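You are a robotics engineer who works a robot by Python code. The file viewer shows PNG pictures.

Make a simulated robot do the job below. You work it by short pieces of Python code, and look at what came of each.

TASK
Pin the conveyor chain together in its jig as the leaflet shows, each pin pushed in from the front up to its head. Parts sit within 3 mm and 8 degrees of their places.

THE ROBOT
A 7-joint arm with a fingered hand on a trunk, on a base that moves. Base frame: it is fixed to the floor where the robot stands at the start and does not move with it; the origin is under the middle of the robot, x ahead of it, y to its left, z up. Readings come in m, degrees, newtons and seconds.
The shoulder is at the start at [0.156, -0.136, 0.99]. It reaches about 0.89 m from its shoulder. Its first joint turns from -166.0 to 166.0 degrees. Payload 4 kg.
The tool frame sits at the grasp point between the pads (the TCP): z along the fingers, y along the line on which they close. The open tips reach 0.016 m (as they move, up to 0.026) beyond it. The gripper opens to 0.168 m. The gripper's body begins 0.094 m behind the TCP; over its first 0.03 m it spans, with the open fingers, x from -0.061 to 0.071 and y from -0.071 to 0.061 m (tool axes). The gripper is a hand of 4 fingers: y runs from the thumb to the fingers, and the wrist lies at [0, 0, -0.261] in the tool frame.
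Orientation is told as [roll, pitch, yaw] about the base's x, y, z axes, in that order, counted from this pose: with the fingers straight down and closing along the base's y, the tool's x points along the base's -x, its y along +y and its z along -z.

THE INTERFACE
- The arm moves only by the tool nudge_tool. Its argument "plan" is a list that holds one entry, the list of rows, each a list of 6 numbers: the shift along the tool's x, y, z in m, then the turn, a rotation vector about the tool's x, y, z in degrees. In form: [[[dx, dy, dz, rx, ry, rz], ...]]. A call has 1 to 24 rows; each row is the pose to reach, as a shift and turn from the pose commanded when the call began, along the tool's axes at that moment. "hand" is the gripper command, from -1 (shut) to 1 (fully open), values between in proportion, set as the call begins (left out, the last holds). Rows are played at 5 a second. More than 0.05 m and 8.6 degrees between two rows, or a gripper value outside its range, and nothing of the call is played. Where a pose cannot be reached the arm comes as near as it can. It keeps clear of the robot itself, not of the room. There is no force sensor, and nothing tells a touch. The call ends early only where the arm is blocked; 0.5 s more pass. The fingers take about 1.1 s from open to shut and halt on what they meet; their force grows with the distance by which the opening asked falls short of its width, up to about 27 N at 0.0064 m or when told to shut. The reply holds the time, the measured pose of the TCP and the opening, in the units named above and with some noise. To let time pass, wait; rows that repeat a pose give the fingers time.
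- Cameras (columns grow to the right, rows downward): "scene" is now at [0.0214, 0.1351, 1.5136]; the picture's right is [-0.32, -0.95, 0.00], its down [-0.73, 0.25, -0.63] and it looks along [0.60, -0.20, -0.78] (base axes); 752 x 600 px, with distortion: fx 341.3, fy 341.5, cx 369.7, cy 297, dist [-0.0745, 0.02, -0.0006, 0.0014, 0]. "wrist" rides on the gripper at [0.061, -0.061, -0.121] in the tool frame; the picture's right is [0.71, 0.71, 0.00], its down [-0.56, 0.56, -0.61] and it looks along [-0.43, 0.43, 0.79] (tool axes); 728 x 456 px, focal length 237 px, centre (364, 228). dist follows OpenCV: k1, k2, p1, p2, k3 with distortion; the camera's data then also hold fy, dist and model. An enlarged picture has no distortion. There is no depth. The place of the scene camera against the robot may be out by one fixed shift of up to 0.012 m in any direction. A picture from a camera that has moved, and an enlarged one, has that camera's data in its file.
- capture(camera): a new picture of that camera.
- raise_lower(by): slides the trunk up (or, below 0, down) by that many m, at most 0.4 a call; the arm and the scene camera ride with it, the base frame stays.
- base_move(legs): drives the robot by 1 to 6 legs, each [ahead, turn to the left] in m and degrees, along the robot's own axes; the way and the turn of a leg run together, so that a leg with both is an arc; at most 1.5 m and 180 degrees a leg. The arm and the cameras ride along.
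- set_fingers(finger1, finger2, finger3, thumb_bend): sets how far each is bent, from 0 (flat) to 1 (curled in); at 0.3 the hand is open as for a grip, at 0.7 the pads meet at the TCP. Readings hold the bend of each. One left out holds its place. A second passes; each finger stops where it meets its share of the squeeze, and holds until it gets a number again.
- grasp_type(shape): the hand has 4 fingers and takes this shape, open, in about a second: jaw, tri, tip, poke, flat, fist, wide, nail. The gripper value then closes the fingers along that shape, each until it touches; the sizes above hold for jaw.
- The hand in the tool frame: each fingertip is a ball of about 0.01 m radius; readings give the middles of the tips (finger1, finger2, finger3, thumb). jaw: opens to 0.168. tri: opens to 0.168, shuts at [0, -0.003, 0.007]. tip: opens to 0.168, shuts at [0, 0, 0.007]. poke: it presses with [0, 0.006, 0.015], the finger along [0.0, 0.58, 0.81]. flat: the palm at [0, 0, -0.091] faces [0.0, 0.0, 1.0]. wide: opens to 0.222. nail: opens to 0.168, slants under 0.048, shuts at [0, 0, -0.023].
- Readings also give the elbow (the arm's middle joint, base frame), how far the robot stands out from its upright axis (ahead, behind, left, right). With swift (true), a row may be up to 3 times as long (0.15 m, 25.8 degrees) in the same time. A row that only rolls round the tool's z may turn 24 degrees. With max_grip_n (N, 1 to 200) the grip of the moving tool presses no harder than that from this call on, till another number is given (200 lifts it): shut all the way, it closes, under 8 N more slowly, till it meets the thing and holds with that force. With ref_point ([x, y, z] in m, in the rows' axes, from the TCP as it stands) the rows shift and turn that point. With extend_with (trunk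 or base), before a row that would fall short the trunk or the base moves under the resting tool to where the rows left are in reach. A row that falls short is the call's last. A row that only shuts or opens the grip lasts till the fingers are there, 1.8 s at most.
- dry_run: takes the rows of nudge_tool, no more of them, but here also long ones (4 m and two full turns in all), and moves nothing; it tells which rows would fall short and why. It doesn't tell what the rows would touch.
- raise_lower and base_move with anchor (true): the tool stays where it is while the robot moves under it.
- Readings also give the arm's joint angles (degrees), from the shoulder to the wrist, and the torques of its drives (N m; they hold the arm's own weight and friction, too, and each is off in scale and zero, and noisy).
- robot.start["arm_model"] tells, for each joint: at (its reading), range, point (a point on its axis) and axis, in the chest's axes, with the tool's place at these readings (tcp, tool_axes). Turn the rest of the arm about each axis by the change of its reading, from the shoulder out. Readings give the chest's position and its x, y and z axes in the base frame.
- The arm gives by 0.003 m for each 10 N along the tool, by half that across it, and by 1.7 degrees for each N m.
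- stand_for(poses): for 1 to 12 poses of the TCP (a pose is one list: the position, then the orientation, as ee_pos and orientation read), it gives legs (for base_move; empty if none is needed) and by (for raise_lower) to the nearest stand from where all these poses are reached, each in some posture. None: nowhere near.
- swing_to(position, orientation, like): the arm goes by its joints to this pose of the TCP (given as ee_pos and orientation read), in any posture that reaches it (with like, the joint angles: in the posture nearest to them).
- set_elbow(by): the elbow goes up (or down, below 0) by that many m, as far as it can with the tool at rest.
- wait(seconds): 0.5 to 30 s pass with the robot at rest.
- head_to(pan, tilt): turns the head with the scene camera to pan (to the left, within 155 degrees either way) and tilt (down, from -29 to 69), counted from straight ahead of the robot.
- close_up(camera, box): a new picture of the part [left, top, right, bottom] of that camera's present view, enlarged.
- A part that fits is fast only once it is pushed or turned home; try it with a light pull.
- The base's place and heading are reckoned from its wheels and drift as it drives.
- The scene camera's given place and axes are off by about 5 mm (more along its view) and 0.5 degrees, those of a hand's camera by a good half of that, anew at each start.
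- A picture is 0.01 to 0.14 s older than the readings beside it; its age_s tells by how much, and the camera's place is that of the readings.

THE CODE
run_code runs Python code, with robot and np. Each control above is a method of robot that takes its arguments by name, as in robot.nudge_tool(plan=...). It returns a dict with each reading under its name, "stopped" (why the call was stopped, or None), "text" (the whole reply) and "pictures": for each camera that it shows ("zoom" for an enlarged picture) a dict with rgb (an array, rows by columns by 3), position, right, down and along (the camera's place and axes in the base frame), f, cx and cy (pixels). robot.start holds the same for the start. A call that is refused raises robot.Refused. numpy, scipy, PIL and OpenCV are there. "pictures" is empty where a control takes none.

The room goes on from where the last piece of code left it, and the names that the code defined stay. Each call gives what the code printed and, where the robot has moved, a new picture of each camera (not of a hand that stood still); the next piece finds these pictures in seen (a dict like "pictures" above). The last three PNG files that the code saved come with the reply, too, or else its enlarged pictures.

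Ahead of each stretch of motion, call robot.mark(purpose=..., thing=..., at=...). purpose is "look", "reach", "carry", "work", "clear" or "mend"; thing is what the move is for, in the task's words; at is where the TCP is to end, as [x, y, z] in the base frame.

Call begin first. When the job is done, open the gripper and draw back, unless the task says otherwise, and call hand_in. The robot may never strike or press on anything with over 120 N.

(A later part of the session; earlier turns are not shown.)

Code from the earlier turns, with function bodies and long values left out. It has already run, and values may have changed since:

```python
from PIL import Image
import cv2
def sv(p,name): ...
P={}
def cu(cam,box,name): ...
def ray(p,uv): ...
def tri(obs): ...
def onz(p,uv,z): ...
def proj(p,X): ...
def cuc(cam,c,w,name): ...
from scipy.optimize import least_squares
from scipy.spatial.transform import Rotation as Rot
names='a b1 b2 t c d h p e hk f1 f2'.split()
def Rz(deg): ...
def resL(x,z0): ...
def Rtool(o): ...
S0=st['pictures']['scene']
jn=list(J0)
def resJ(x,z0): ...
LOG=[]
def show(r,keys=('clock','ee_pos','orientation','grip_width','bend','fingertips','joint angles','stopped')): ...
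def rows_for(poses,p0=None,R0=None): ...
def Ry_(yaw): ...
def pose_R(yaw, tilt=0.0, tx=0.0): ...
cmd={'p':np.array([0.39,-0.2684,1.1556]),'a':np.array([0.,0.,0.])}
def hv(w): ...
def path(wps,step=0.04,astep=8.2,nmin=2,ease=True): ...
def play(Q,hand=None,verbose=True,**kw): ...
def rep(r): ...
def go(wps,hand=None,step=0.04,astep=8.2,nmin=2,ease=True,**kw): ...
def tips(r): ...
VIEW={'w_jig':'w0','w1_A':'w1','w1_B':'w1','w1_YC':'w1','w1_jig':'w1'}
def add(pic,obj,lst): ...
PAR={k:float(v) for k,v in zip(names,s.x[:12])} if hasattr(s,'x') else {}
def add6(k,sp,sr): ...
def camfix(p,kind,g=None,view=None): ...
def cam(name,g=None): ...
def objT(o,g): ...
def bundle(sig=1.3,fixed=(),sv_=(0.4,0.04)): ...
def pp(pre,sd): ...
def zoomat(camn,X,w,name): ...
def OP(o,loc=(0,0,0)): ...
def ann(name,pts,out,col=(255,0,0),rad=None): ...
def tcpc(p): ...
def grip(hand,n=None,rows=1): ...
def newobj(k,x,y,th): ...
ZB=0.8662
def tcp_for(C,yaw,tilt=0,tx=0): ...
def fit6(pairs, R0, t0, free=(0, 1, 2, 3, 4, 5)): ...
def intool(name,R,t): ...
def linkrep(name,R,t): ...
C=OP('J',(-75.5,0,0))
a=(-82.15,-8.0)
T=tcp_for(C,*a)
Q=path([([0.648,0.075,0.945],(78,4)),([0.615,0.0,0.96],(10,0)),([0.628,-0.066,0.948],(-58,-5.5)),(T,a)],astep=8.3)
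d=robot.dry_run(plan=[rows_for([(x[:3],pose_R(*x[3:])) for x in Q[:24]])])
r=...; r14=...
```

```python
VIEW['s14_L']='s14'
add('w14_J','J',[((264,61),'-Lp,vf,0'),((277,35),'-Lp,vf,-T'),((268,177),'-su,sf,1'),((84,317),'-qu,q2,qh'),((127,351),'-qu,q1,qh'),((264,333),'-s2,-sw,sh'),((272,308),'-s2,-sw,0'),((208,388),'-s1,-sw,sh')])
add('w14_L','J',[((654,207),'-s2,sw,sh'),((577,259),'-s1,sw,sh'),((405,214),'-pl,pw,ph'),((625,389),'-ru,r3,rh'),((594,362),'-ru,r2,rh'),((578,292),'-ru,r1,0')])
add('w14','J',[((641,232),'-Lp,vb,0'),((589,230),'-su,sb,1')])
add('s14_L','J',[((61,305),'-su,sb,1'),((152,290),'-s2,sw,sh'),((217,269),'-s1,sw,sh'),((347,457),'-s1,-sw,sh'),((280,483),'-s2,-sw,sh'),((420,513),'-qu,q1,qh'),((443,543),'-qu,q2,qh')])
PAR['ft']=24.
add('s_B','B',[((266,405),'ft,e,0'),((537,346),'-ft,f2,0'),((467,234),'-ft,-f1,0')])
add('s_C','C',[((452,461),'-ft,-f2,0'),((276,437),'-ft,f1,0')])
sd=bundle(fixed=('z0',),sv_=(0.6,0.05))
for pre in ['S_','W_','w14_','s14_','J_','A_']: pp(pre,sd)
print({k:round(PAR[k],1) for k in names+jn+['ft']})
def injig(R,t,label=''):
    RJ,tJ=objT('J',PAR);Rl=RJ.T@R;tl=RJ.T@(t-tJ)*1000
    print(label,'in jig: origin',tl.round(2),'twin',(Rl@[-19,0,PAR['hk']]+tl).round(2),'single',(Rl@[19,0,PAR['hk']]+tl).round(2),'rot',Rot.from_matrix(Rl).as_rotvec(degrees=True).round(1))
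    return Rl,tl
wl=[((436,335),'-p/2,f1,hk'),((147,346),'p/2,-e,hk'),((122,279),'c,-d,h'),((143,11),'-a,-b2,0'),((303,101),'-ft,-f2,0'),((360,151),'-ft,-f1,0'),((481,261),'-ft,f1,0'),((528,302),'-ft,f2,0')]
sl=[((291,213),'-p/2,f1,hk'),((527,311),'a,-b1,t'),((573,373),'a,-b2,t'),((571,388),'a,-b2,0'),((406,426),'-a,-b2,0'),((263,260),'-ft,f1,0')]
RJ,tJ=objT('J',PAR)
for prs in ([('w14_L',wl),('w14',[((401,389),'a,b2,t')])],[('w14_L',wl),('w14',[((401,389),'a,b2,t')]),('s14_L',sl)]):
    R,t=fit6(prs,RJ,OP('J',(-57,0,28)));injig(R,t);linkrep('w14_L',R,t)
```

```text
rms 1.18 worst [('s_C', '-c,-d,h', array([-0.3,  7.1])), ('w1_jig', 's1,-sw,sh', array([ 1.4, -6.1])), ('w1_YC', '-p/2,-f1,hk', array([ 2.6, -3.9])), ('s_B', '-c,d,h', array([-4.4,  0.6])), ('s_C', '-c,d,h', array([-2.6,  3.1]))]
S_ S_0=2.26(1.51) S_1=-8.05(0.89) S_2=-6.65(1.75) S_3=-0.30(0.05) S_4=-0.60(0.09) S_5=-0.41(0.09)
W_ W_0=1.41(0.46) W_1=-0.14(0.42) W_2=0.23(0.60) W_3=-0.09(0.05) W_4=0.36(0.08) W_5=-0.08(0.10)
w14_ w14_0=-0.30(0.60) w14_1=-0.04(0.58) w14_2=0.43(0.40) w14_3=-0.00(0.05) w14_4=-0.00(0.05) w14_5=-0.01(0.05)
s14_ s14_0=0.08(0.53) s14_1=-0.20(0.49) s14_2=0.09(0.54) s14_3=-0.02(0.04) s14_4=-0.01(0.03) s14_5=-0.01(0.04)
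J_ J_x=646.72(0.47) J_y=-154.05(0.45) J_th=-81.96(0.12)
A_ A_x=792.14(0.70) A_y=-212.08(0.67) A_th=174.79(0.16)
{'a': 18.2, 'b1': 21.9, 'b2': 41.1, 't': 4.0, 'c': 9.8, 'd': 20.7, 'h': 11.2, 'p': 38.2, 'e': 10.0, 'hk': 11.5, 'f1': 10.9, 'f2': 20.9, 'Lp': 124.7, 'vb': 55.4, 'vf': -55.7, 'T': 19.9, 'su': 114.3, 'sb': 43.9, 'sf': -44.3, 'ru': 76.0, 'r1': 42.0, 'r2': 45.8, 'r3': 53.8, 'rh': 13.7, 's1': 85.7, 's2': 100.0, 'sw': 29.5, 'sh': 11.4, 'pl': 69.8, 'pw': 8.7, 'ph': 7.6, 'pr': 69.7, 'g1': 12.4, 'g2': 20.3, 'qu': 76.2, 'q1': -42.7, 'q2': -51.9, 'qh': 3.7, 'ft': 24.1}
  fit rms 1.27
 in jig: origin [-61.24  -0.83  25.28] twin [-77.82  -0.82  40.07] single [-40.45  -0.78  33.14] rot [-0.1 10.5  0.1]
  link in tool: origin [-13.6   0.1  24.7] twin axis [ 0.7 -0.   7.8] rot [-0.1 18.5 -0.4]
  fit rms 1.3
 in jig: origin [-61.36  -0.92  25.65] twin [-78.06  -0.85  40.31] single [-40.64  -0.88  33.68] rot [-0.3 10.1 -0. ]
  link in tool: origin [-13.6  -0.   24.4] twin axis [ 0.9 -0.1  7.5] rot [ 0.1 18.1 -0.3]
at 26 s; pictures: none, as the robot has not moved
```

```python
PAR.setdefault('Rk',9.0);PAR.setdefault('Rh',4.2)
def box_edges(lo,hi):
    E=[]
    for ax in range(3):
        o=[i for i in range(3) if i!=ax]
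        for a_ in (0,1):
            for b_ in (0,1):
                p=np.array(lo,float);p[o[0]]=(lo,hi)[a_][o[0]];p[o[1]]=(lo,hi)[b_][o[1]];q=p.copy();q[ax]=hi[ax];E.append(np.array([p,q]))
    return E
def circ(u,v,h,r,n=40):
    t=np.linspace(0,2*np.pi,n+1);return np.stack([u+r*np.cos(t),v+0*t,h+r*np.sin(t)],1)
def link_wire(g=PAR):
    E=box_edges((-g['a'],g['b1'],0),(g['a'],g['b2'],g['t']))+box_edges((-g['a'],-g['b2'],0),(g['a'],-g['b1'],g['t']))+box_edges((-g['c'],-g['d'],g['h']),(g['c'],g['d'],g['h']))
    for u,vs in ((g['p']/2,(g['e'],-g['e'])),(-g['p']/2,(g['f1'],g['f2'],-g['f1'],-g['f2']))):
        for v in vs: E+=[circ(u,v,g['hk'],g['Rk']),circ(u,v,g['hk'],g['Rh'])]
    return E
def draw(name,items,out,up=2):
    p=cam(name);im=cv2.resize(p['rgb'],None,fx=up,fy=up,interpolation=cv2.INTER_CUBIC)
    for E,R,t,col in items:
        for e in E:
            uv=(proj(p,e@R.T/1000+t)+0.5)*up-0.5
            if np.abs(uv).max()<2e4: cv2.polylines(im,[np.round(uv*16).astype(np.int32)],False,col,1,cv2.LINE_AA,4)
    Image.fromarray(im).save(out)
draw('w14_L',[(link_wire(),R,t,(255,255,0))],'a.png')
draw('s_Y',[(link_wire(),*objT('Y',PAR),(255,0,0))],'b.png')
```

```text
at 26 s; pictures: a.png, b.png
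```

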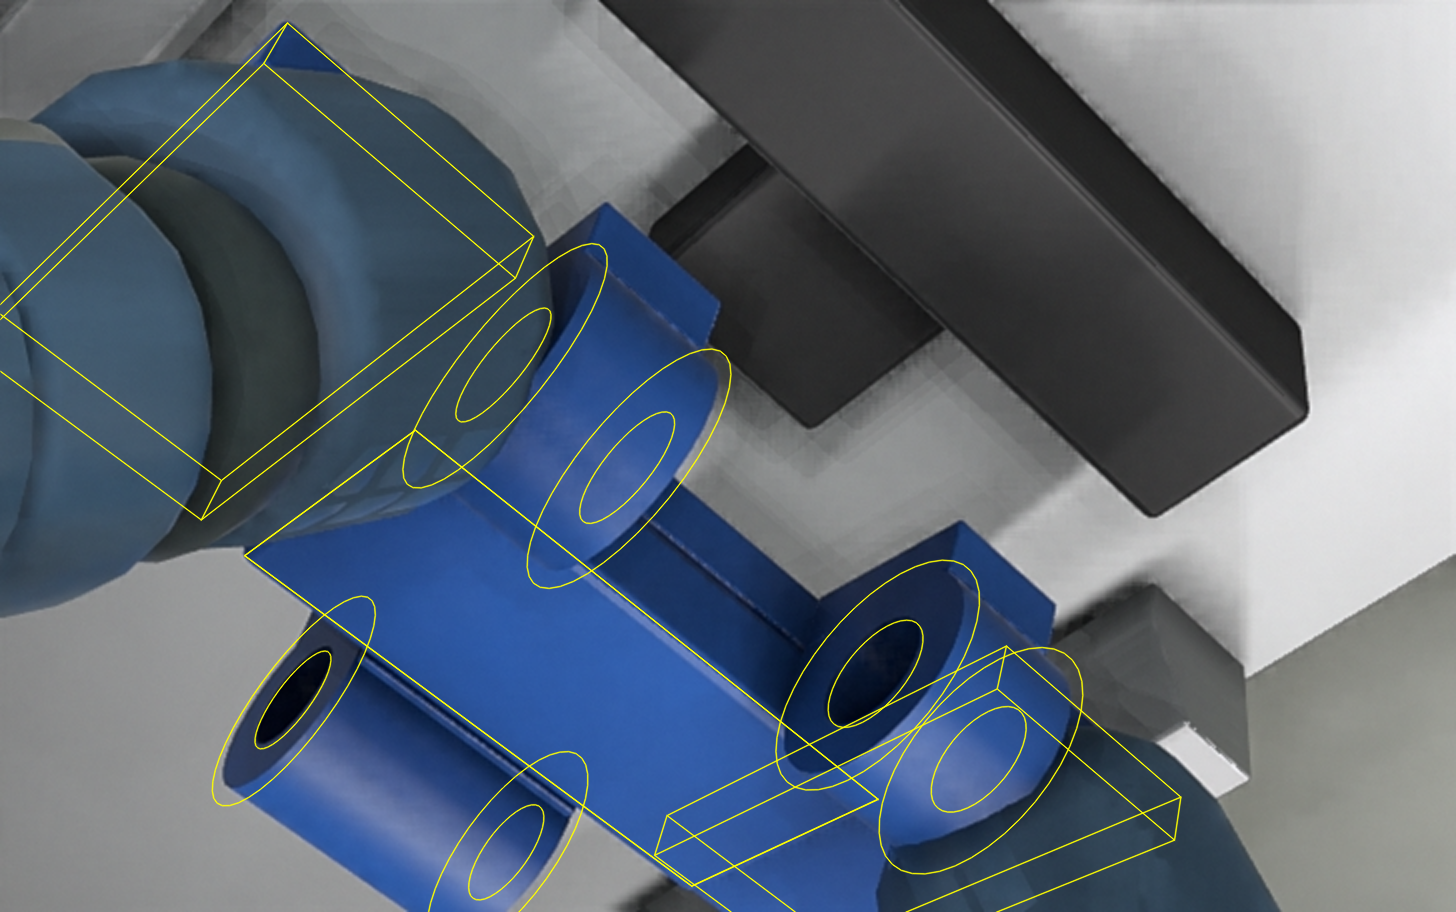

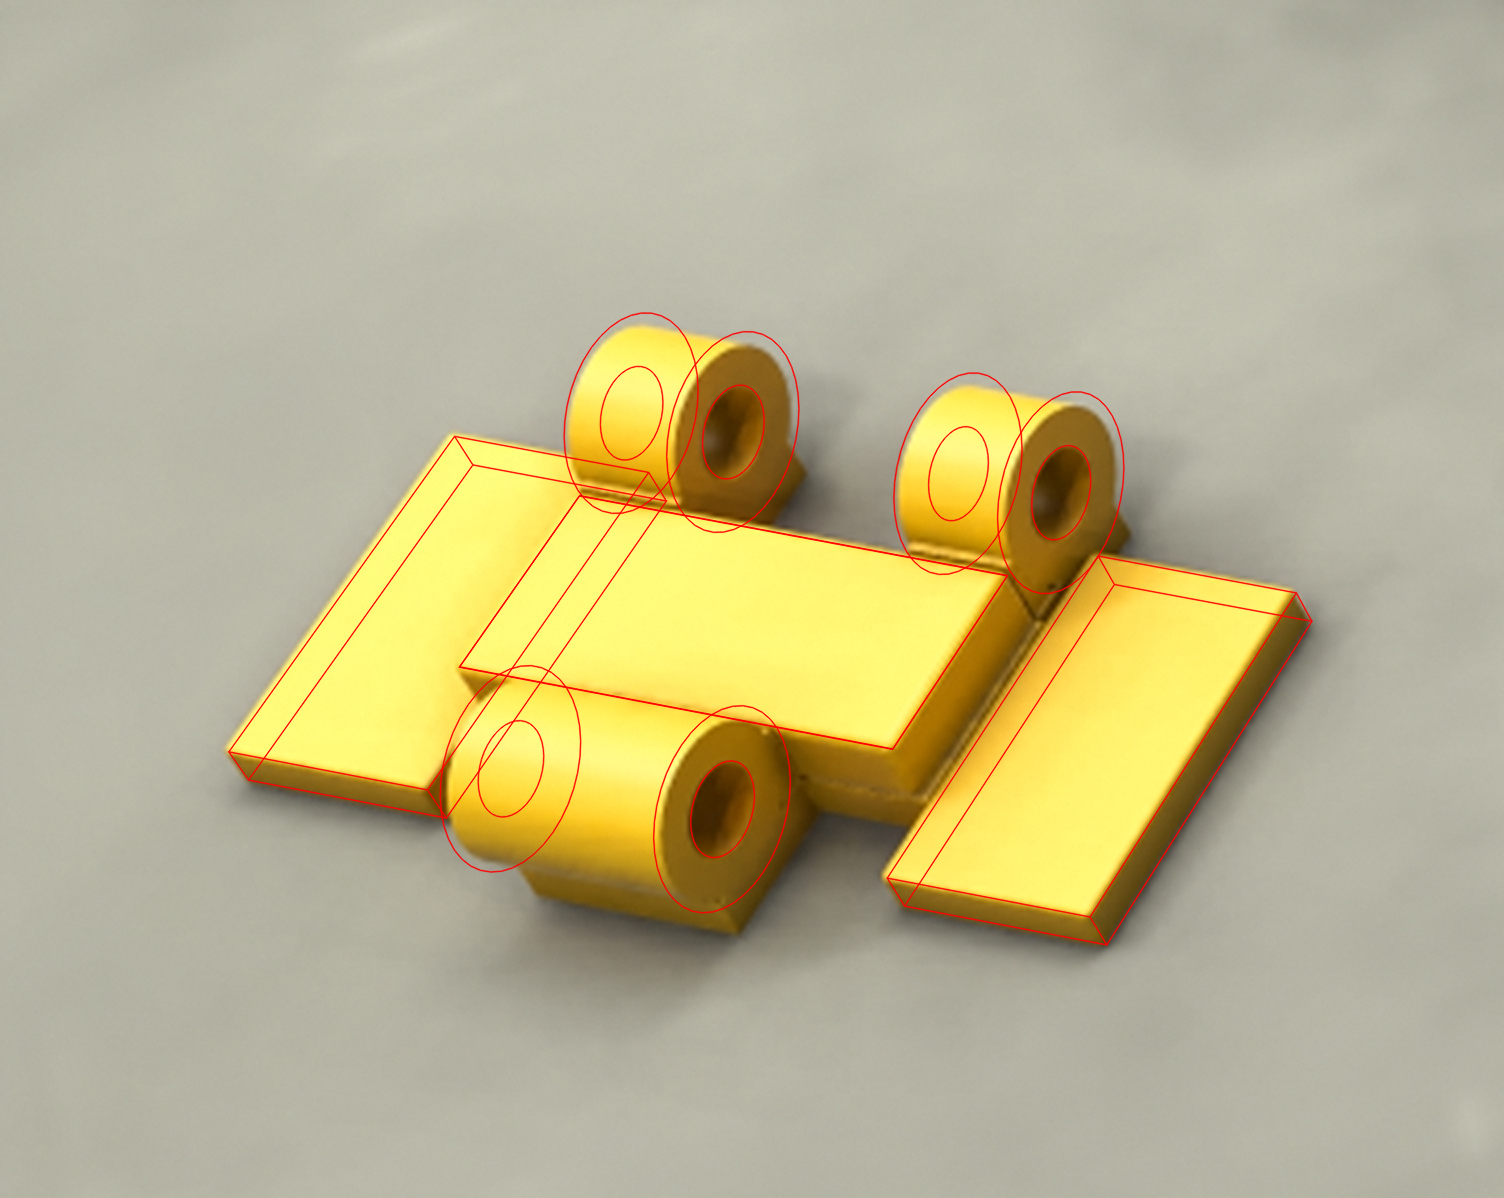

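```python
PAR['Rk']=7.9;PAR['Rh']=4.15
print(tcpc(P['w14_L'])[0],cmd['p'],r14['ee_pos'],r14['joint torques'])
def dj(du=0,dv=0,dz=0): return objT('J',PAR)[0]@np.array([du,dv,dz])/1000
p0=cmd['p'].copy()
r=go([(p0+dj(1.7,0.65,-10),(-82.05,-9)),(p0+dj(1.7,0.65,-26.5),(-82.05,-10))],step=0.007);r15=r
print(r['joint torques'],r['bend'])
cu('wrist',[270,110,470,260],'w15_L')
zoomat('scene',cmd['p']-[0,0.012,0.008],56,'s15_L')
print(tcpc(P['w15_L'])[0])
```

```text
[ 0.635  -0.0767  0.9197] [ 0.6339 -0.0783  0.9224] [0.6351, -0.0774, 0.9216] [0.9, -0.38, -20.52, -5.45, 0.17, 0.04, -0.06]
t 27.4 pos [0.6348, -0.0789, 0.8954] ori [0.2, -9.8, -82.1] err mm [ 0.   1.  -0.5] err deg [ 0.23 -0.17 -0.02] w 0.1067
  tips [0.0011, 0.0278, 0.0058] [-0.0003, -0.0278, 0.0076] q [66.0, -72.1, 78.6, 4.5, -56.8, 101.8, 54.4] chest z 1.07
[-0.33, 0.6, -20.12, -5.26, 0.16, 0.03, -0.09] [0.1, 0.61, 0.12, 0.61]
[ 0.635  -0.0799  0.8955]
at 27 s; pictures: scene, wrist, w15_L.png, s15_L.png
```

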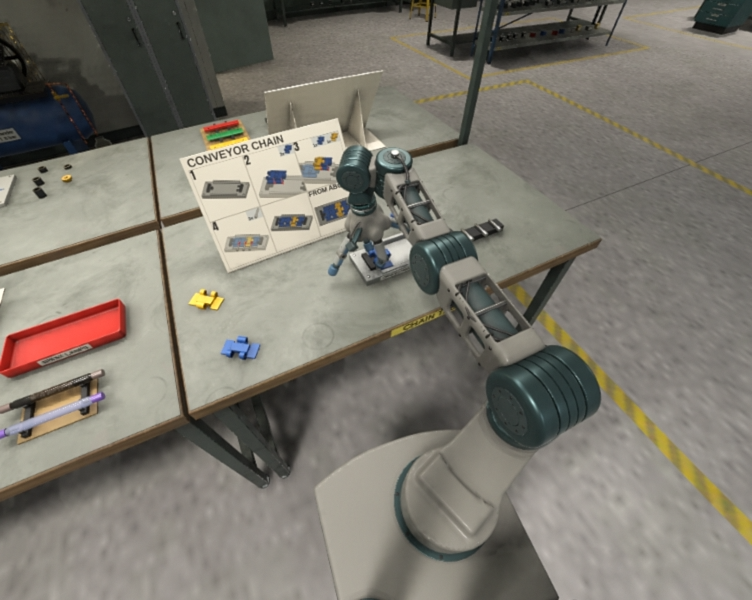

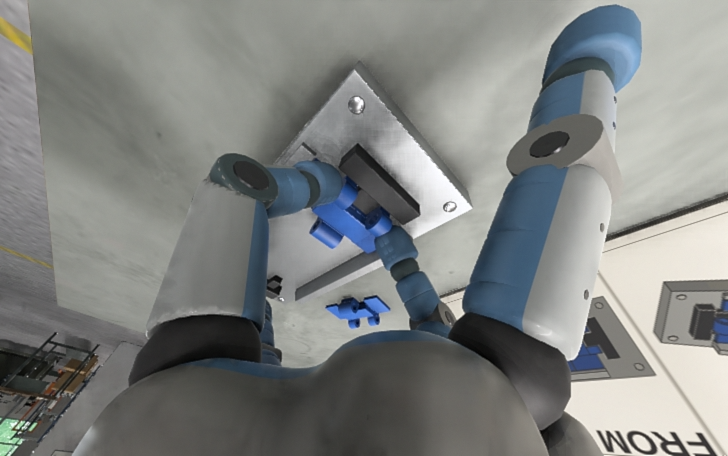

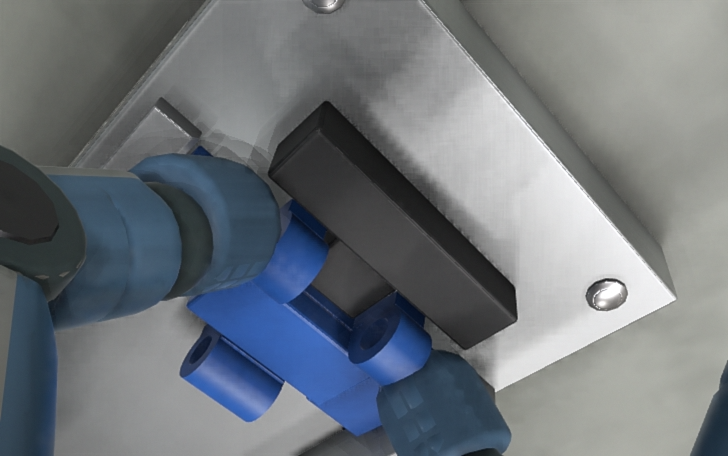

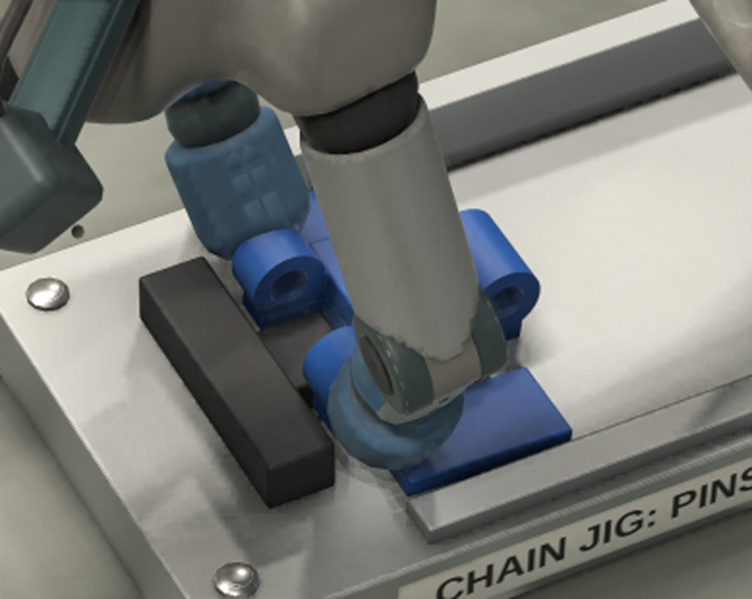

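```python
def lock(pic,pts,obj='J',others=(),sp=1.0,sr=0.07):
    # corrects this picture's camera by points of a known object
    v='v_'+pic
    for n in (pic,)+tuple(others): VIEW[n]=v
    RJ,tJ=objT(obj,PAR);X=np.array([RJ@np.array(eval(s,{},PAR),float)/1000+tJ for _,s in pts]);U=np.array([u for u,_ in pts],float)
    def res(x):
        g=dict(PAR);g.update({f'{v}_{i}':x[i] for i in range(6)})
        return np.r_[(proj(cam(pic,g),X)-U).ravel()/1.3,x[:3]/sp,x[3:]/sr]
    so=least_squares(res,np.zeros(6),loss='soft_l1',f_scale=2)
    PAR.update({f'{v}_{i}':float(so.x[i]) for i in range(6)});print('  lock',pic,so.x.round(2),'rms',(so.fun[:-6].std()*1.3).round(2))
lock('w15_L',[((677,299),'-Lp,vb,0'),((606,295),'-su,sb,1'),((320,129),'-s2,-sw,sh'),((327,101),'-s2,-sw,0'),((268,175),'-s1,-sw,sh'),((517,319),'-s2,sw,sh'),((466,350),'-s1,sw,sh'),((156,106),'-qu,q2,qh'),((196,139),'-qu,q1,qh')])
lock('s15_L',[((48,293),'-su,sb,1'),((236,580),'-su,sf,1'),((140,278),'-s2,sw,sh'),((204,257),'-s1,sw,sh'),((334,447),'-s1,-sw,sh'),((268,472),'-s2,-sw,sh'),((408,503),'-qu,q1,qh'),((430,533),'-qu,q2,qh')])
wl=[((374,334),'-p/2,f1,hk'),((201,349),'p/2,-e,hk'),((187,305),'c,-d,h'),((201,145),'-a,-b2,0'),((356,436),'a,b2,t'),((396,291),'-ft,f1,0'),((425,317),'-ft,f2,0')]
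sl=[((290,287),'-p/2,f1,hk'),((507,300),'p/2,-e,hk'),((526,367),'a,-b1,t'),((572,430),'a,-b2,t')]
R,t=fit6([('w15_L',wl),('s15_L',sl)],RJ,OP('J',(-57,0,2)));injig(R,t);linkrep('w15_L',R,t)
```

```text
lock w15_L [ 1.    1.29 -0.61  0.03 -0.03 -0.03] rms 0.75
  lock s15_L [ 0.43 -0.31  0.09 -0.03  0.01  0.04] rms 0.89
  fit rms 0.96
 in jig: origin [-56.92   0.28   2.2 ] twin [-75.27   0.16  14.72] single [-37.33   0.1   12.68] rot [ 0.8  3.1 -0.1]
  link in tool: origin [-14.3   1.5  24.2] twin axis [1.7 1.3 8.7] rot [-0.7 12.9  0. ]
at 27 s; pictures: none, as the robot has not moved
```

```python
p0=cmd['p'].copy()
r=go([(p0+dj(-1.0,-0.3,-3.3),(-82.05,-10))],step=0.003,ease=False);print(r['joint torques'])
cu('wrist',[270,110,470,260],'w16_L')
robot.mark(purpose='clear',thing='first blue link',at=(cmd['p']+[0,0,0.035]).tolist())
r=grip(hv(0.047),rows=2)
cu('wrist',[270,110,470,260],'w17_L')
```

```text
t 28.1 pos [0.6352, -0.0786, 0.8938] ori [0.2, -9.8, -82.1] err mm [0.9 0.3 1.2] err deg [ 0.23 -0.17 -0.02] w 0.1067
  tips [0.0011, 0.0278, 0.0058] [-0.0003, -0.0278, 0.0076] q [65.2, -71.1, 78.2, 5.6, -59.5, 101.4, 56.9] chest z 1.0674
[-0.2, 0.32, -19.52, -5.53, 0.11, 0.07, -0.07]
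t 29.3 pos [0.6353, -0.0785, 0.8937] ori [0.2, -9.8, -82.1] err mm [1.  0.4 1.1] err deg [ 0.23 -0.17 -0.02] w 0.0448
  tips [0.0001, 0.0309, 0.0064] [0.0003, -0.0318, 0.0072] q [65.2, -71.0, 78.2, 5.6, -59.5, 101.4, 56.9] chest z 1.0674
  torques [0.13, 0.14, -19.58, -5.29, 0.08, 0.19, -0.04] bend [0.1, 0.6, 0.12, 0.6]
at 29 s; pictures: scene, wrist, w16_L.png, w17_L.png
```

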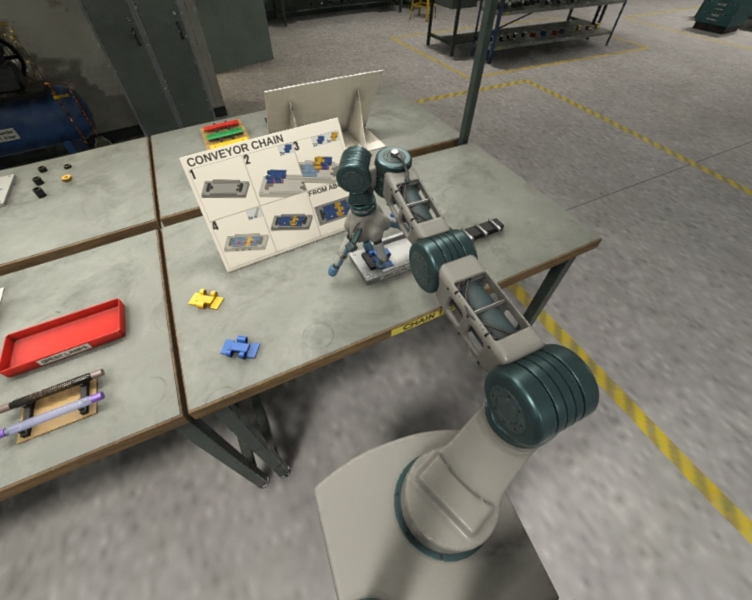

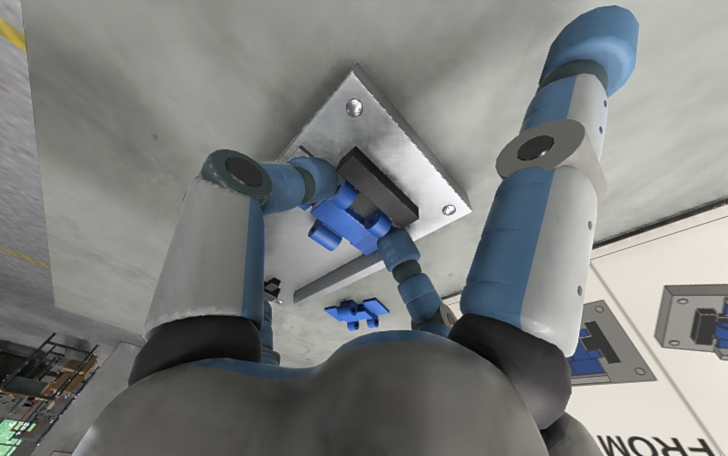

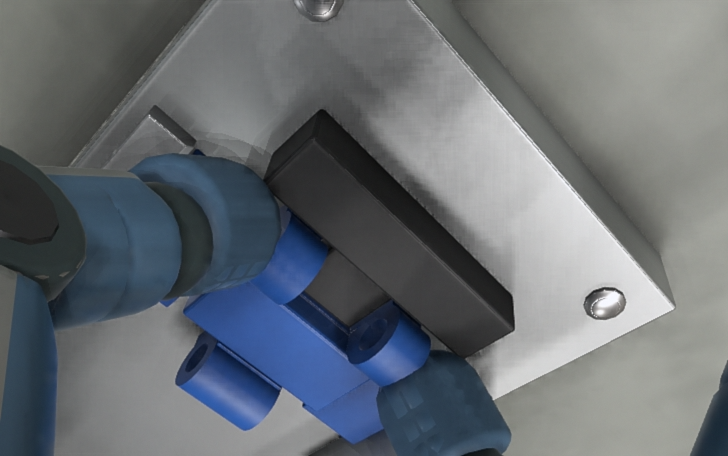

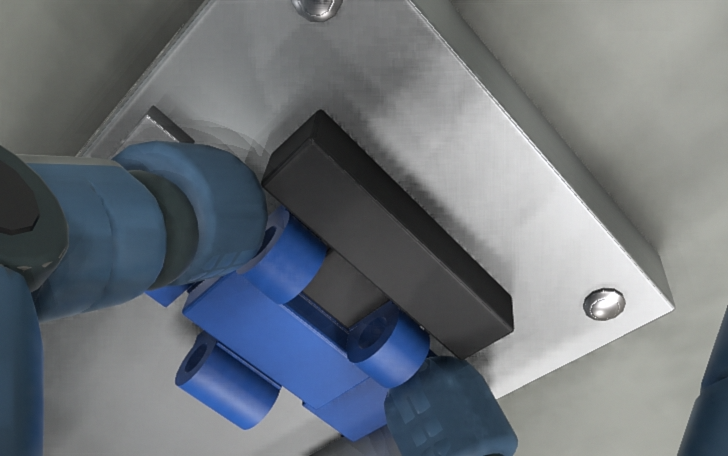

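```python
Sc=camfix(S0,'S')
bl=onz(Sc,(227,272),0.854);br=onz(Sc,(366,222),0.854);print(bl,br)
ed=(br-bl)/np.linalg.norm(br-bl);bk=np.cross([0,0,1],ed)
def f(x):
    up=(np.sin(x[1])*bk+np.cos(x[1])*np.array([0,0,1]))*x[0]
    return np.r_[proj(Sc,bl+up)[0]-(179,156),proj(Sc,br+up)[0]-(337,119)]
so=least_squares(f,[0.3,0.4]);print(so.x[0],np.degrees(so.x[1]),so.fun)
upv=(np.sin(so.x[1])*bk+np.cos(so.x[1])*np.array([0,0,1]));LH=so.x[0];print(bl+upv*LH,br+upv*LH)
def leafdist(X):
    d=np.array(X)-bl;s_=np.clip(d@ed,0,np.linalg.norm(br-bl));t_=np.clip(d@upv,0,LH);return np.linalg.norm(d-s_*ed-t_*upv)
HP=np.array([[0.125,0,-0.012],[-0.125,0,-0.012],[0.09,0,-0.05],[-0.09,0,-0.05],[0,0.07,-0.04],[0,-0.07,-0.04],[0.065,-0.065,-0.125]])
def clear(Q): return round(min(leafdist(x[:3]+pose_R(*x[3:])@h) for x in Q for h in HP),3)
C=OP('A',(-18.3,0,0));C[2]=ZB
aA=(PAR['A_th']-360,-8.0);TA=tcp_for(C,*aA);print(TA,aA)
p0=cmd['p'].copy()
Q=path([(p0+[0,0,0.018],(-82.05,-10)),(p0+[0.004,-0.006,0.05],(-92,-9)),([0.70,-0.165,0.96],(-160,-8)),([0.79,-0.21,0.94],(aA[0],-8)),(TA+[0,0,0.028],aA)],step=0.03)
print(len(Q),clear(Q));print(Q)
print(robot.dry_run(plan=[rows_for([(x[:3],pose_R(*x[3:])) for x in Q[:23]]+[(TA,pose_R(*aA))])])['text'])
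```

```text
[0.7411 0.3087 0.854 ] [ 0.8206 -0.1147  0.854 ]
0.3051395915275666 33.67827887122037 [-0.4064  1.7623 -0.5052 -1.6232]
[0.9074 0.3399 1.1079] [ 0.9869 -0.0835  1.1079]
[ 0.8113 -0.2138  0.8726] (-185.2075445114517, -8.0)
17 0.058
[[   0.6343   -0.0789    0.9091  -82.05    -10.        0.    ]
 [   0.6366   -0.0823    0.9361  -88.0006   -9.3002    0.    ]
 [   0.6405   -0.0881    0.945   -96.1494   -8.8744    0.    ]
 [   0.645    -0.0953    0.9491 -104.3091   -8.6561    0.    ]
 [   0.65     -0.1035    0.9523 -112.4697   -8.473     0.    ]
 [   0.6558   -0.1125    0.9549 -120.6309   -8.3222    0.    ]
 [   0.6624   -0.1222    0.9569 -128.7926   -8.2017    0.    ]
 [   0.6701   -0.1327    0.9584 -136.9547   -8.1099    0.    ]
 [   0.6791   -0.1437    0.9593 -145.117    -8.046     0.    ]
 [   0.6898   -0.1552    0.9599 -153.2796   -8.0094    0.    ]
 [   0.7026   -0.1672    0.9599 -161.4422   -8.        0.    ]
 [   0.7228   -0.1801    0.9578 -169.6048   -8.        0.    ]
 [   0.7485   -0.1935    0.9533 -177.4779   -8.        0.    ]
 [   0.775    -0.2051    0.9464 -183.5671   -8.        0.    ]
 [   0.7985   -0.2119    0.9307 -185.2075   -8.        0.    ]
 [   0.8079   -0.2136    0.9105 -185.2075   -8.        0.    ]
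 [   0.8113   -0.2138    0.9006 -185.2075   -8.        0.    ]]
would fall short: row 12, 13, 14, 15, 16, 17, 18 (row 12: the arm can't take that pose from this posture; short by 0.022 m and 7.0 degrees; no clear posture reaches the last pose from here; it does with the base 0.2 m ahead and 0.0 to the left; it does with the tool turned by [-3.0, -30.0, 0.0] degrees about the base axes; with extend_with the robot looks for a place from which the rows are in reach)
fingertips at the last pose, as now bent (base frame): [[0.93, -0.224, 0.863], [0.809, -0.244, 0.866], [0.699, -0.203, 0.895], [0.814, -0.182, 0.865]]
at 29 s; pictures: scene, wrist
```

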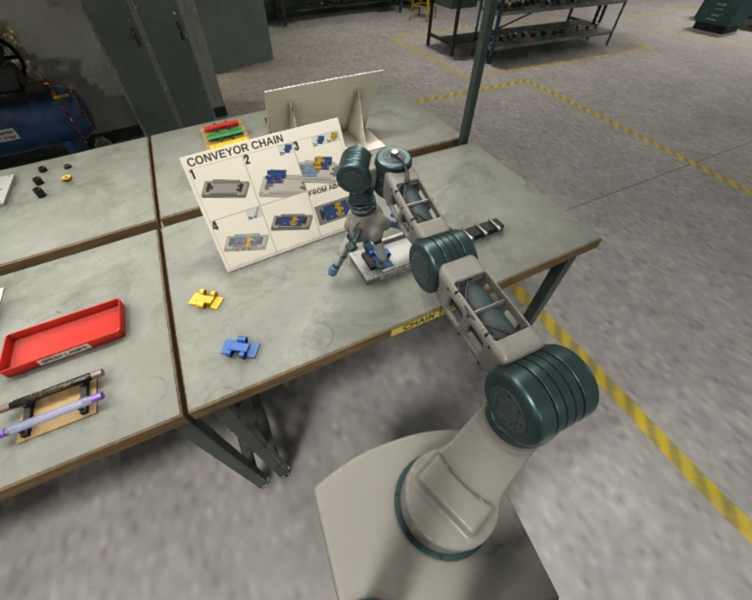

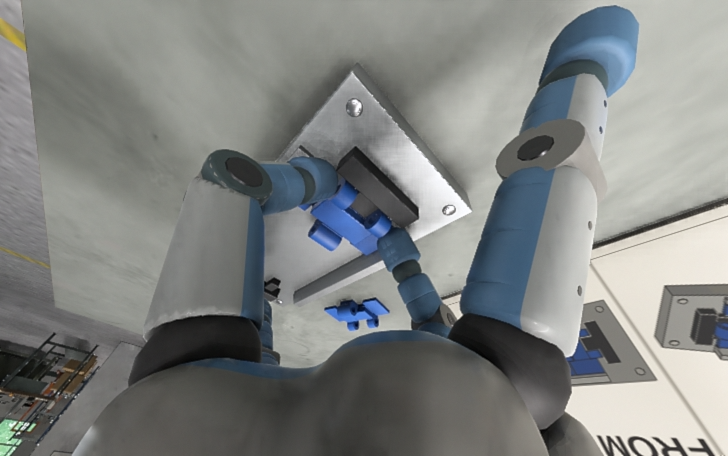

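```python
for uv in [(192,415),(400,326),(599,240)]: print('table edge',onz(Sc,uv,0.852))
for z in (0.80,0.86,0.9):
    print(z,[onz(Sc,uv,z)[:2].round(3) for uv in [(315,490),(370,450),(445,430),(330,598)]])
print('legs',onz(Sc,(265,485),0),onz(Sc,(287,475),0))
W1=camfix(P['w1_A'],'W');W1.update(f=237.1,cx=364.,cy=228.)
for z in (0.1,0.25,0.35): print('base',z,[onz(W1,uv,z)[:2].round(3) for uv in [(442,45),(436,160),(470,30),(460,170)]])
def o_of(R): return Rot.from_matrix(R@np.diag([-1,1,-1.])).as_euler('xyz',degrees=True).tolist()
def PS(p,a): return list(map(float,p))+o_of(pose_R(*a))
CY=OP('Y',(-18.3,0,20));CC=OP('C',(-18.3,0,20))
poses=[PS(TA,aA),PS(TA+[0,0,0.06],aA),PS(OP('J',(-38,0,20)),(-82,-8)),PS(OP('J',(38,0,20)),(-82,0)),PS(CY,(149,0)),PS(CC,(-26,0)),PS([0.63,-0.42,0.89],(8,0))]
print(robot.stand_for(poses=poses)['text'])
print(robot.stand_for(poses=poses[:2])['text'])
cu('scene',[200,330,560,600],'s_room')
```

```text
table edge [0.3589 0.4041 0.852 ]
table edge [ 0.4313 -0.0746  0.852 ]
table edge [ 0.5296 -0.7581  0.852 ]
0.8 [array([0.162, 0.2  ]), array([0.2  , 0.077]), array([ 0.188, -0.085]), array([-0.005,  0.213])]
0.86 [array([0.15 , 0.194]), array([0.185, 0.081]), array([ 0.174, -0.067]), array([-0.003,  0.207])]
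0.9 [array([0.142, 0.19 ]), array([0.175, 0.084]), array([ 0.165, -0.055]), array([-0.001,  0.202])]
legs [0.3935 0.4644 0.    ] [0.4046 0.3715 0.    ]
base 0.1 [array([ 0.245, -0.195]), array([0.206, 0.233]), array([ 0.154, -0.232]), array([0.084, 0.288])]
base 0.25 [array([ 0.284, -0.198]), array([0.251, 0.17 ]), array([ 0.206, -0.23 ]), array([0.146, 0.218])]
base 0.35 [array([ 0.31, -0.2 ]), array([0.281, 0.128]), array([ 0.241, -0.228]), array([0.187, 0.17 ])]
legs: [[0.0, -33.7], [0.2704, 0.0], [0.0, 93.7]]
by: 0.0
legs: [[0.0, -33.7], [0.2704, 0.0], [0.0, 48.7]]
by: 0.0
at 29 s; pictures: scene, wrist, s_room.png
```

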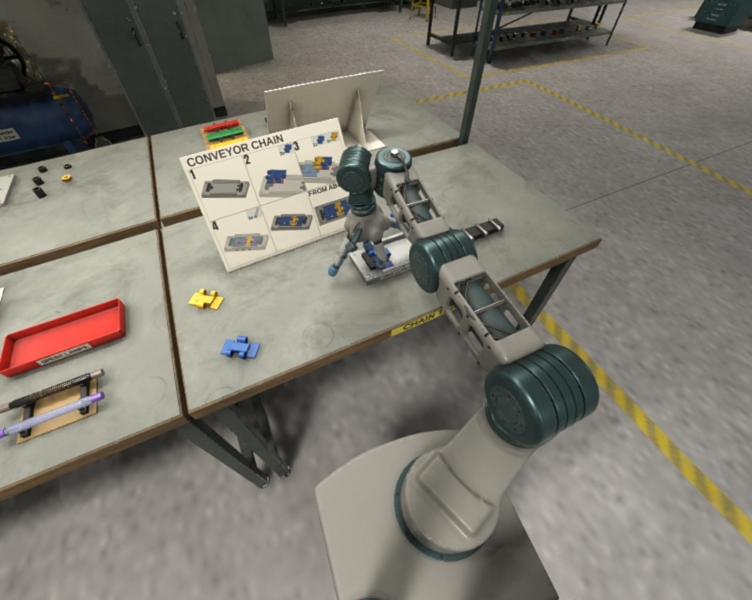

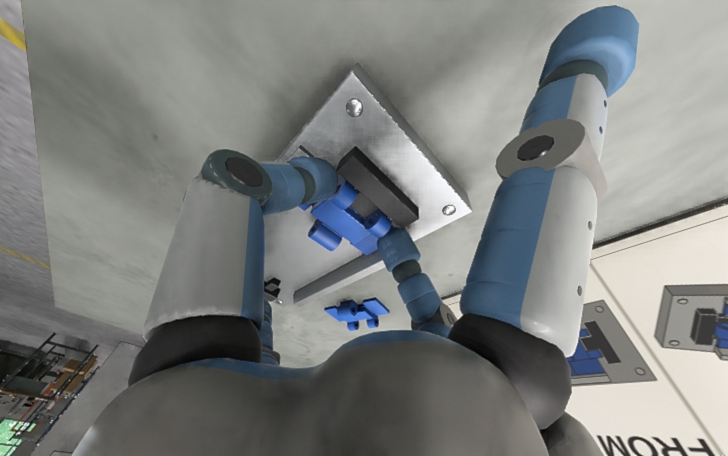

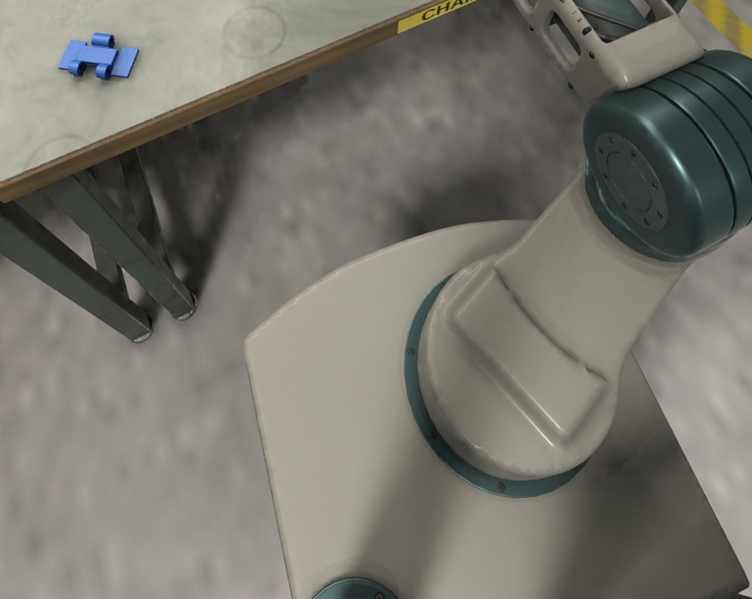

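```python
p0=cmd['p'].copy()
Tm=TA+[-0.16,0,0.075]
Q=path([(p0+[0,0,0.018],(-82.05,-10)),(p0+[0.001,-0.006,0.05],(-92,-9)),([0.643,-0.16,0.955],(-150,-8)),(Tm,aA)],step=0.03)
print(len(Q),clear(Q))
d=robot.dry_run(plan=[rows_for([(x[:3],pose_R(*x[3:])) for x in Q]+[(Tm-[0,0,0.075],pose_R(*aA))])]);print(d['text'])
if 'every row' in d['text']:
    r=play(Q[:2],hand=hv(0.047),verbose=False) if False else None
    robot.mark(purpose='reach',thing='second blue link',at=TA.tolist())
    r=play(Q);r18=r;print(r['bend'])
    zoomat('scene',OP('J',(-57,0,5)),56,'s18_L')
    zoomat('wrist',OP('J',(-57,0,5)),180,'w18_L')
```

```text
15 0.103
every row is in reach
fingertips at the last pose, as now bent (base frame): [[0.769, -0.224, 0.863], [0.648, -0.244, 0.866], [0.539, -0.203, 0.895], [0.654, -0.182, 0.865]]
t 32.8 pos [0.6528, -0.2134, 0.9454] ori [-0.2, -7.9, 174.5] err mm [ 1.5  0.4 -2.2] err deg [ 0.19 -0.12 -0.32] w 0.0464
  tips [-0.0003, 0.0328, 0.0075] [-0.0008, -0.0333, 0.0072] q [50.8, -40.8, 59.3, 31.2, -3.1, 97.3, 88.6] chest z 1.069
[0.05, 0.59, 0.05, 0.59]
at 33 s; pictures: scene, wrist, s18_L.png, w18_L.png
```

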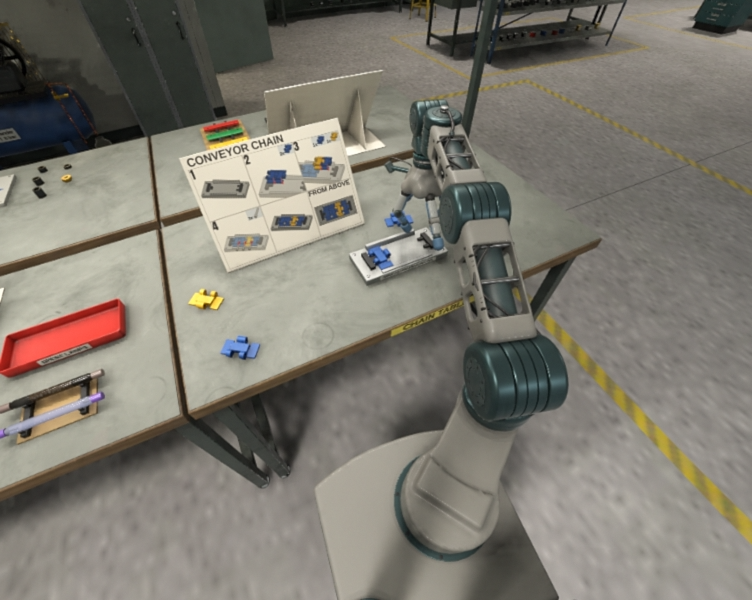

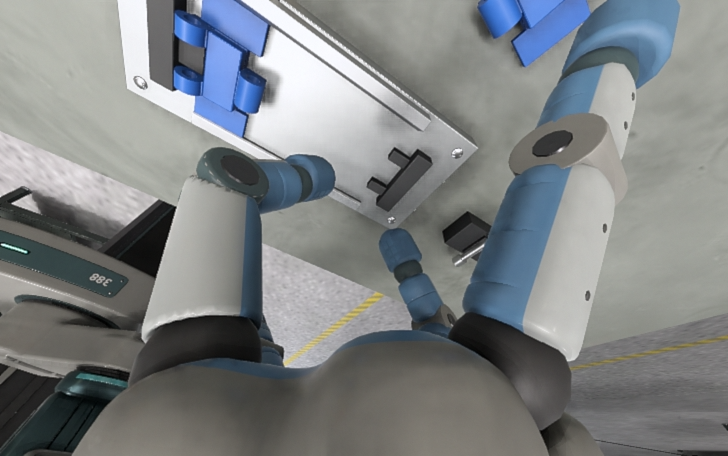

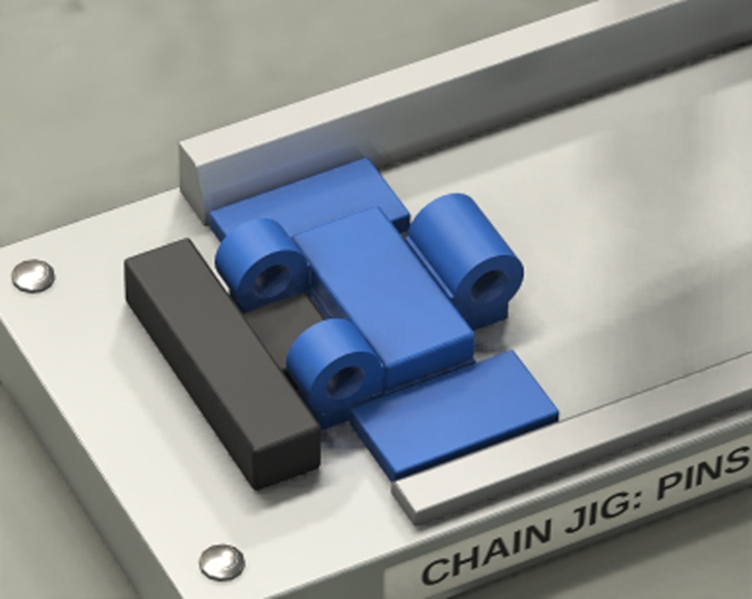

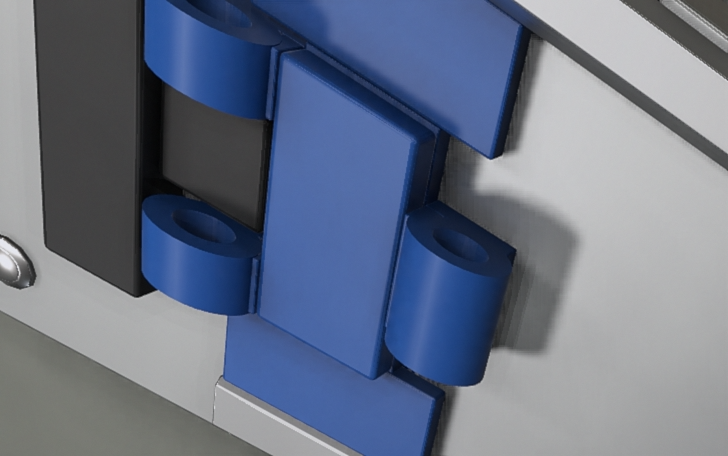

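```python
cu('wrist',[350,105,510,275],'w18_R')
cu('wrist',[460,0,610,94],'w18_A')
```

```text
at 33 s; pictures: w18_R.png, w18_A.png
```

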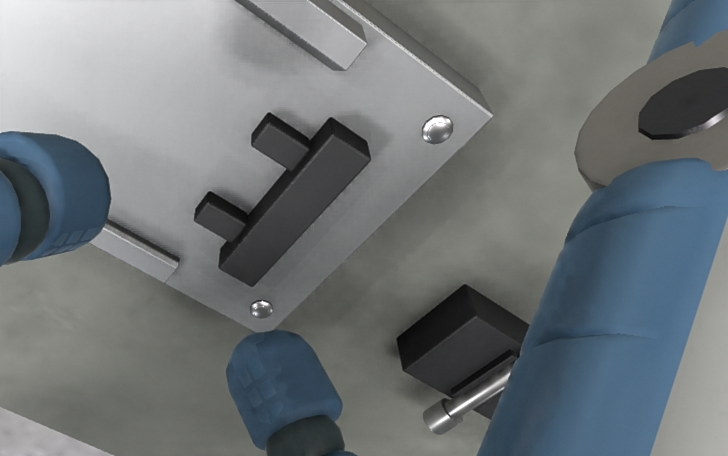

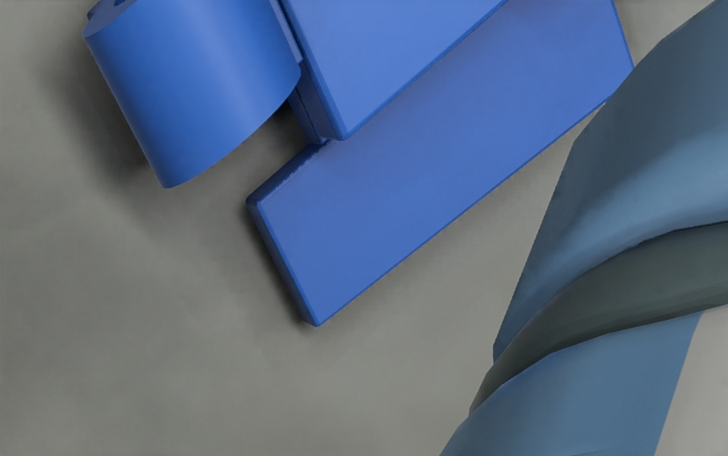

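```python
def objT(o,g):
    z=g['z0']+(g['T'] if o[0] in 'JL' else 0)
    return Rz(g[o+'_th']),np.array([g[o+'_x'],g[o+'_y'],z])/1000
for k in ('w18_R','w18_A','w18_L'): VIEW[k]='w18'
VIEW['s18_L']='s18'
add('w18_R','J',[((493,116),'Lp,vb,0'),((437,130),'su,sb,1'),((262,309),'su,sf,1'),((370,158),'s2,sw,sh'),((334,133),'s1,sw,sh'),((331,117),'s1,sw,0'),((219,268),'s1,-sw,sh'),((253,287),'s2,-sw,sh'),((367,43),'ru,r3,rh'),((346,70),'ru,r2,rh'),((251,145),'pr,g1,ph'),((194,220),'pr,-g2,ph')])
add('w18_L','J',[((44,245),'-s2,-sw,sh'),((136,297),'-s1,-sw,sh')])
add('w18_A','A',[((317,327),'a,b2,t'),((255,205),'a,b1,t'),((345,140),'c,d,h')])
x=OP('J',(-57,0,0))*1000;newobj('L1',x[0],x[1],-82)
add('w18_L','L1',[((282,53),'-c,d,h'),((417,138),'c,d,h'),((373,380),'c,-d,h'),((256,312),'-c,-d,h'),((205,226),'-p/2,-f1,hk'),((462,247),'p/2,e,hk'),((492,159),'a,b1,t'),((435,399),'a,-b1,t')])
add('s18_L','L1',[((208,212),'-a,b2,t'),((366,157),'a,b2,t'),((409,215),'a,b1,t'),((352,409),'-a,-b1,t'),((511,350),'a,-b1,t'),((558,412),'a,-b2,t'),((396,474),'-a,-b2,t'),((273,281),'-p/2,f1,hk'),((345,382),'-p/2,-f2,hk'),((489,287),'p/2,-e,hk')])
add('s18_L','J',[((32,275),'-su,sb,1'),((221,562),'-su,sf,1'),((126,261),'-s2,sw,sh'),((190,239),'-s1,sw,sh'),((320,427),'-s1,-sw,sh'),((254,452),'-s2,-sw,sh'),((179,144),'-ru,r3,rh'),((196,169),'-ru,r2,rh'),((393,484),'-qu,q1,qh'),((415,515),'-qu,q2,qh')])
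newobj('H',650,-410,-82);PAR.update(Hl=75.,Hw=17.,Hh=20.,hp=25.,ve=32.,vt=22.,u1=-48.,u2=0.,u3=48.)
add('s2_pins','H',[((48,330),'-Hl,Hw,Hh'),((617,126),'Hl,Hw,Hh'),((724,219),'Hl,-Hw,Hh'),((146,432),'-Hl,-Hw,Hh'),((31,396),'-Hl,Hw,0'),((129,495),'-Hl,-Hw,0'),((699,285),'Hl,-Hw,0'),((297,411),'u1,-ve,hp'),((485,341),'u2,-ve,hp'),((665,274),'u3,-ve,hp'),((158,272),'u1,vt,hp'),((343,207),'u2,vt,hp'),((520,145),'u3,vt,hp')])
add('w18_R','H',[((466,284),'-Hl,Hw,0'),((473,316),'-Hl,Hw,Hh'),((403,370),'-Hl,-Hw,Hh'),((397,340),'-Hl,-Hw,0'),((431,422),'u1,-ve,hp')])
for k in ('w15_L','s15_L'): VIEW.pop(k)
for k in [k for k in VIEW if VIEW[k] in('w4','w5','w6')]: VIEW.pop(k)
sd=bundle(fixed=('z0','Rk','Rh')+tuple(k for k in PAR if k.startswith('v_')),sv_=(0.7,0.05))
for pre in ['S_','W_','w18_','s18_','J_','A_','C_','Y_','H_']: pp(pre,sd)
print({k:round(PAR[k],1) for k in names+jn+'ft Hl Hw Hh hp ve vt u1 u2 u3'.split()})
injig(*objT('L1',PAR),'L1')
PAR0=dict(PAR)
base0=np.array(r18['robot x, y, heading'])
r=robot.base_move(legs=[[0.16,0]]);LOG.append(r);r19=r;print(r['text'])
```

```text
rms 1.13 worst [('s_C', '-c,-d,h', array([-0.3,  7.1])), ('w1_jig', 's1,-sw,sh', array([ 1.4, -6.1])), ('w1_YC', '-p/2,-f1,hk', array([ 2.7, -4.1])), ('s_B', '-c,d,h', array([-4.3,  0.3])), ('s_C', '-c,d,h', array([-2.6,  3. ]))]
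S_ S_0=1.52(1.37) S_1=-8.15(0.82) S_2=-4.86(1.68) S_3=-0.32(0.05) S_4=-0.57(0.08) S_5=-0.39(0.08)
W_ W_0=1.67(0.42) W_1=-0.22(0.41) W_2=1.02(0.57) W_3=-0.11(0.04) W_4=0.39(0.07) W_5=-0.04(0.09)
w18_ w18_0=-0.01(0.56) w18_1=-0.75(0.64) w18_2=-0.70(0.38) w18_3=-0.04(0.05) w18_4=-0.01(0.05) w18_5=0.02(0.04)
s18_ s18_0=0.07(0.57) s18_1=-0.23(0.54) s18_2=0.16(0.61) s18_3=-0.01(0.04) s18_4=0.00(0.03) s18_5=-0.01(0.04)
J_ J_x=646.32(0.41) J_y=-153.52(0.40) J_th=-81.98(0.10)
A_ A_x=791.25(0.58) A_y=-211.51(0.57) A_th=174.78(0.15)
C_ C_x=484.03(0.75) C_y=292.44(0.75) C_th=-26.47(0.14)
Y_ Y_x=652.23(0.85) Y_y=364.90(0.86) Y_th=149.09(0.16)
H_ H_x=663.71(0.76) H_y=-413.96(0.78) H_th=-81.89(0.14)
{'a': 18.2, 'b1': 21.9, 'b2': 41.0, 't': 4.1, 'c': 9.8, 'd': 20.6, 'h': 11.3, 'p': 38.1, 'e': 9.9, 'hk': 11.5, 'f1': 10.9, 'f2': 20.8, 'Lp': 124.5, 'vb': 55.3, 'vf': -55.5, 'T': 19.9, 'su': 114.1, 'sb': 43.9, 'sf': -44.1, 'ru': 75.9, 'r1': 41.8, 'r2': 45.7, 'r3': 53.7, 'rh': 13.5, 's1': 85.6, 's2': 99.8, 'sw': 29.5, 'sh': 11.3, 'pl': 69.6, 'pw': 8.6, 'ph': 7.5, 'pr': 69.5, 'g1': 12.3, 'g2': 20.3, 'qu': 76.0, 'q1': -42.6, 'q2': -51.8, 'qh': 3.5, 'ft': 24.0, 'Hl': 79.6, 'Hw': 18.5, 'Hh': 18.9, 'hp': 24.1, 've': 31.8, 'vt': 18.8, 'u1': -51.0, 'u2': -0.2, 'u3': 49.7}
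L1 in jig: origin [-56.63   0.36   0.  ] twin [-75.63   0.25  11.46] single [-37.63   0.47  11.46] rot [0.  0.  0.3]
clock: 34.4
ee_pos: [0.8134, -0.2137, 0.9474]
orientation: [-0.2, -7.9, 174.5]
grip_width: 0.0464
shape: tip
bend: [0.05, 0.59, 0.05, 0.59]
fingertips: [[0.1235, -0.0001, -0.0116], [-0.0003, 0.0328, 0.0075], [-0.1232, 0.0, -0.0119], [-0.0008, -0.0333, 0.0072]]
joint angles: [51.0, -41.0, 59.3, 31.1, -3.6, 97.4, 88.9]
joint torques: [0.28, 0.24, -19.21, -5.86, -0.02, 0.18, -0.03]
elbow: [0.5657, -0.1731, 1.1733]
trunk travel left (down, up): [-0.553, 0.037]
robot x, y, heading: [0.1627, 0.0006, -0.2]
stands out: [0.79, 0.255, 0.267, 0.293]
chest position: [0.1613, 0.0003, 1.0685]
chest axes: [[1.0, -0.0016, -0.0004], [0.0016, 1.0, 0.0001], [0.0004, -0.0001, 1.0]]
head pan, tilt: [-18.8, 50.8]
at 34 s; pictures: scene, wrist
```

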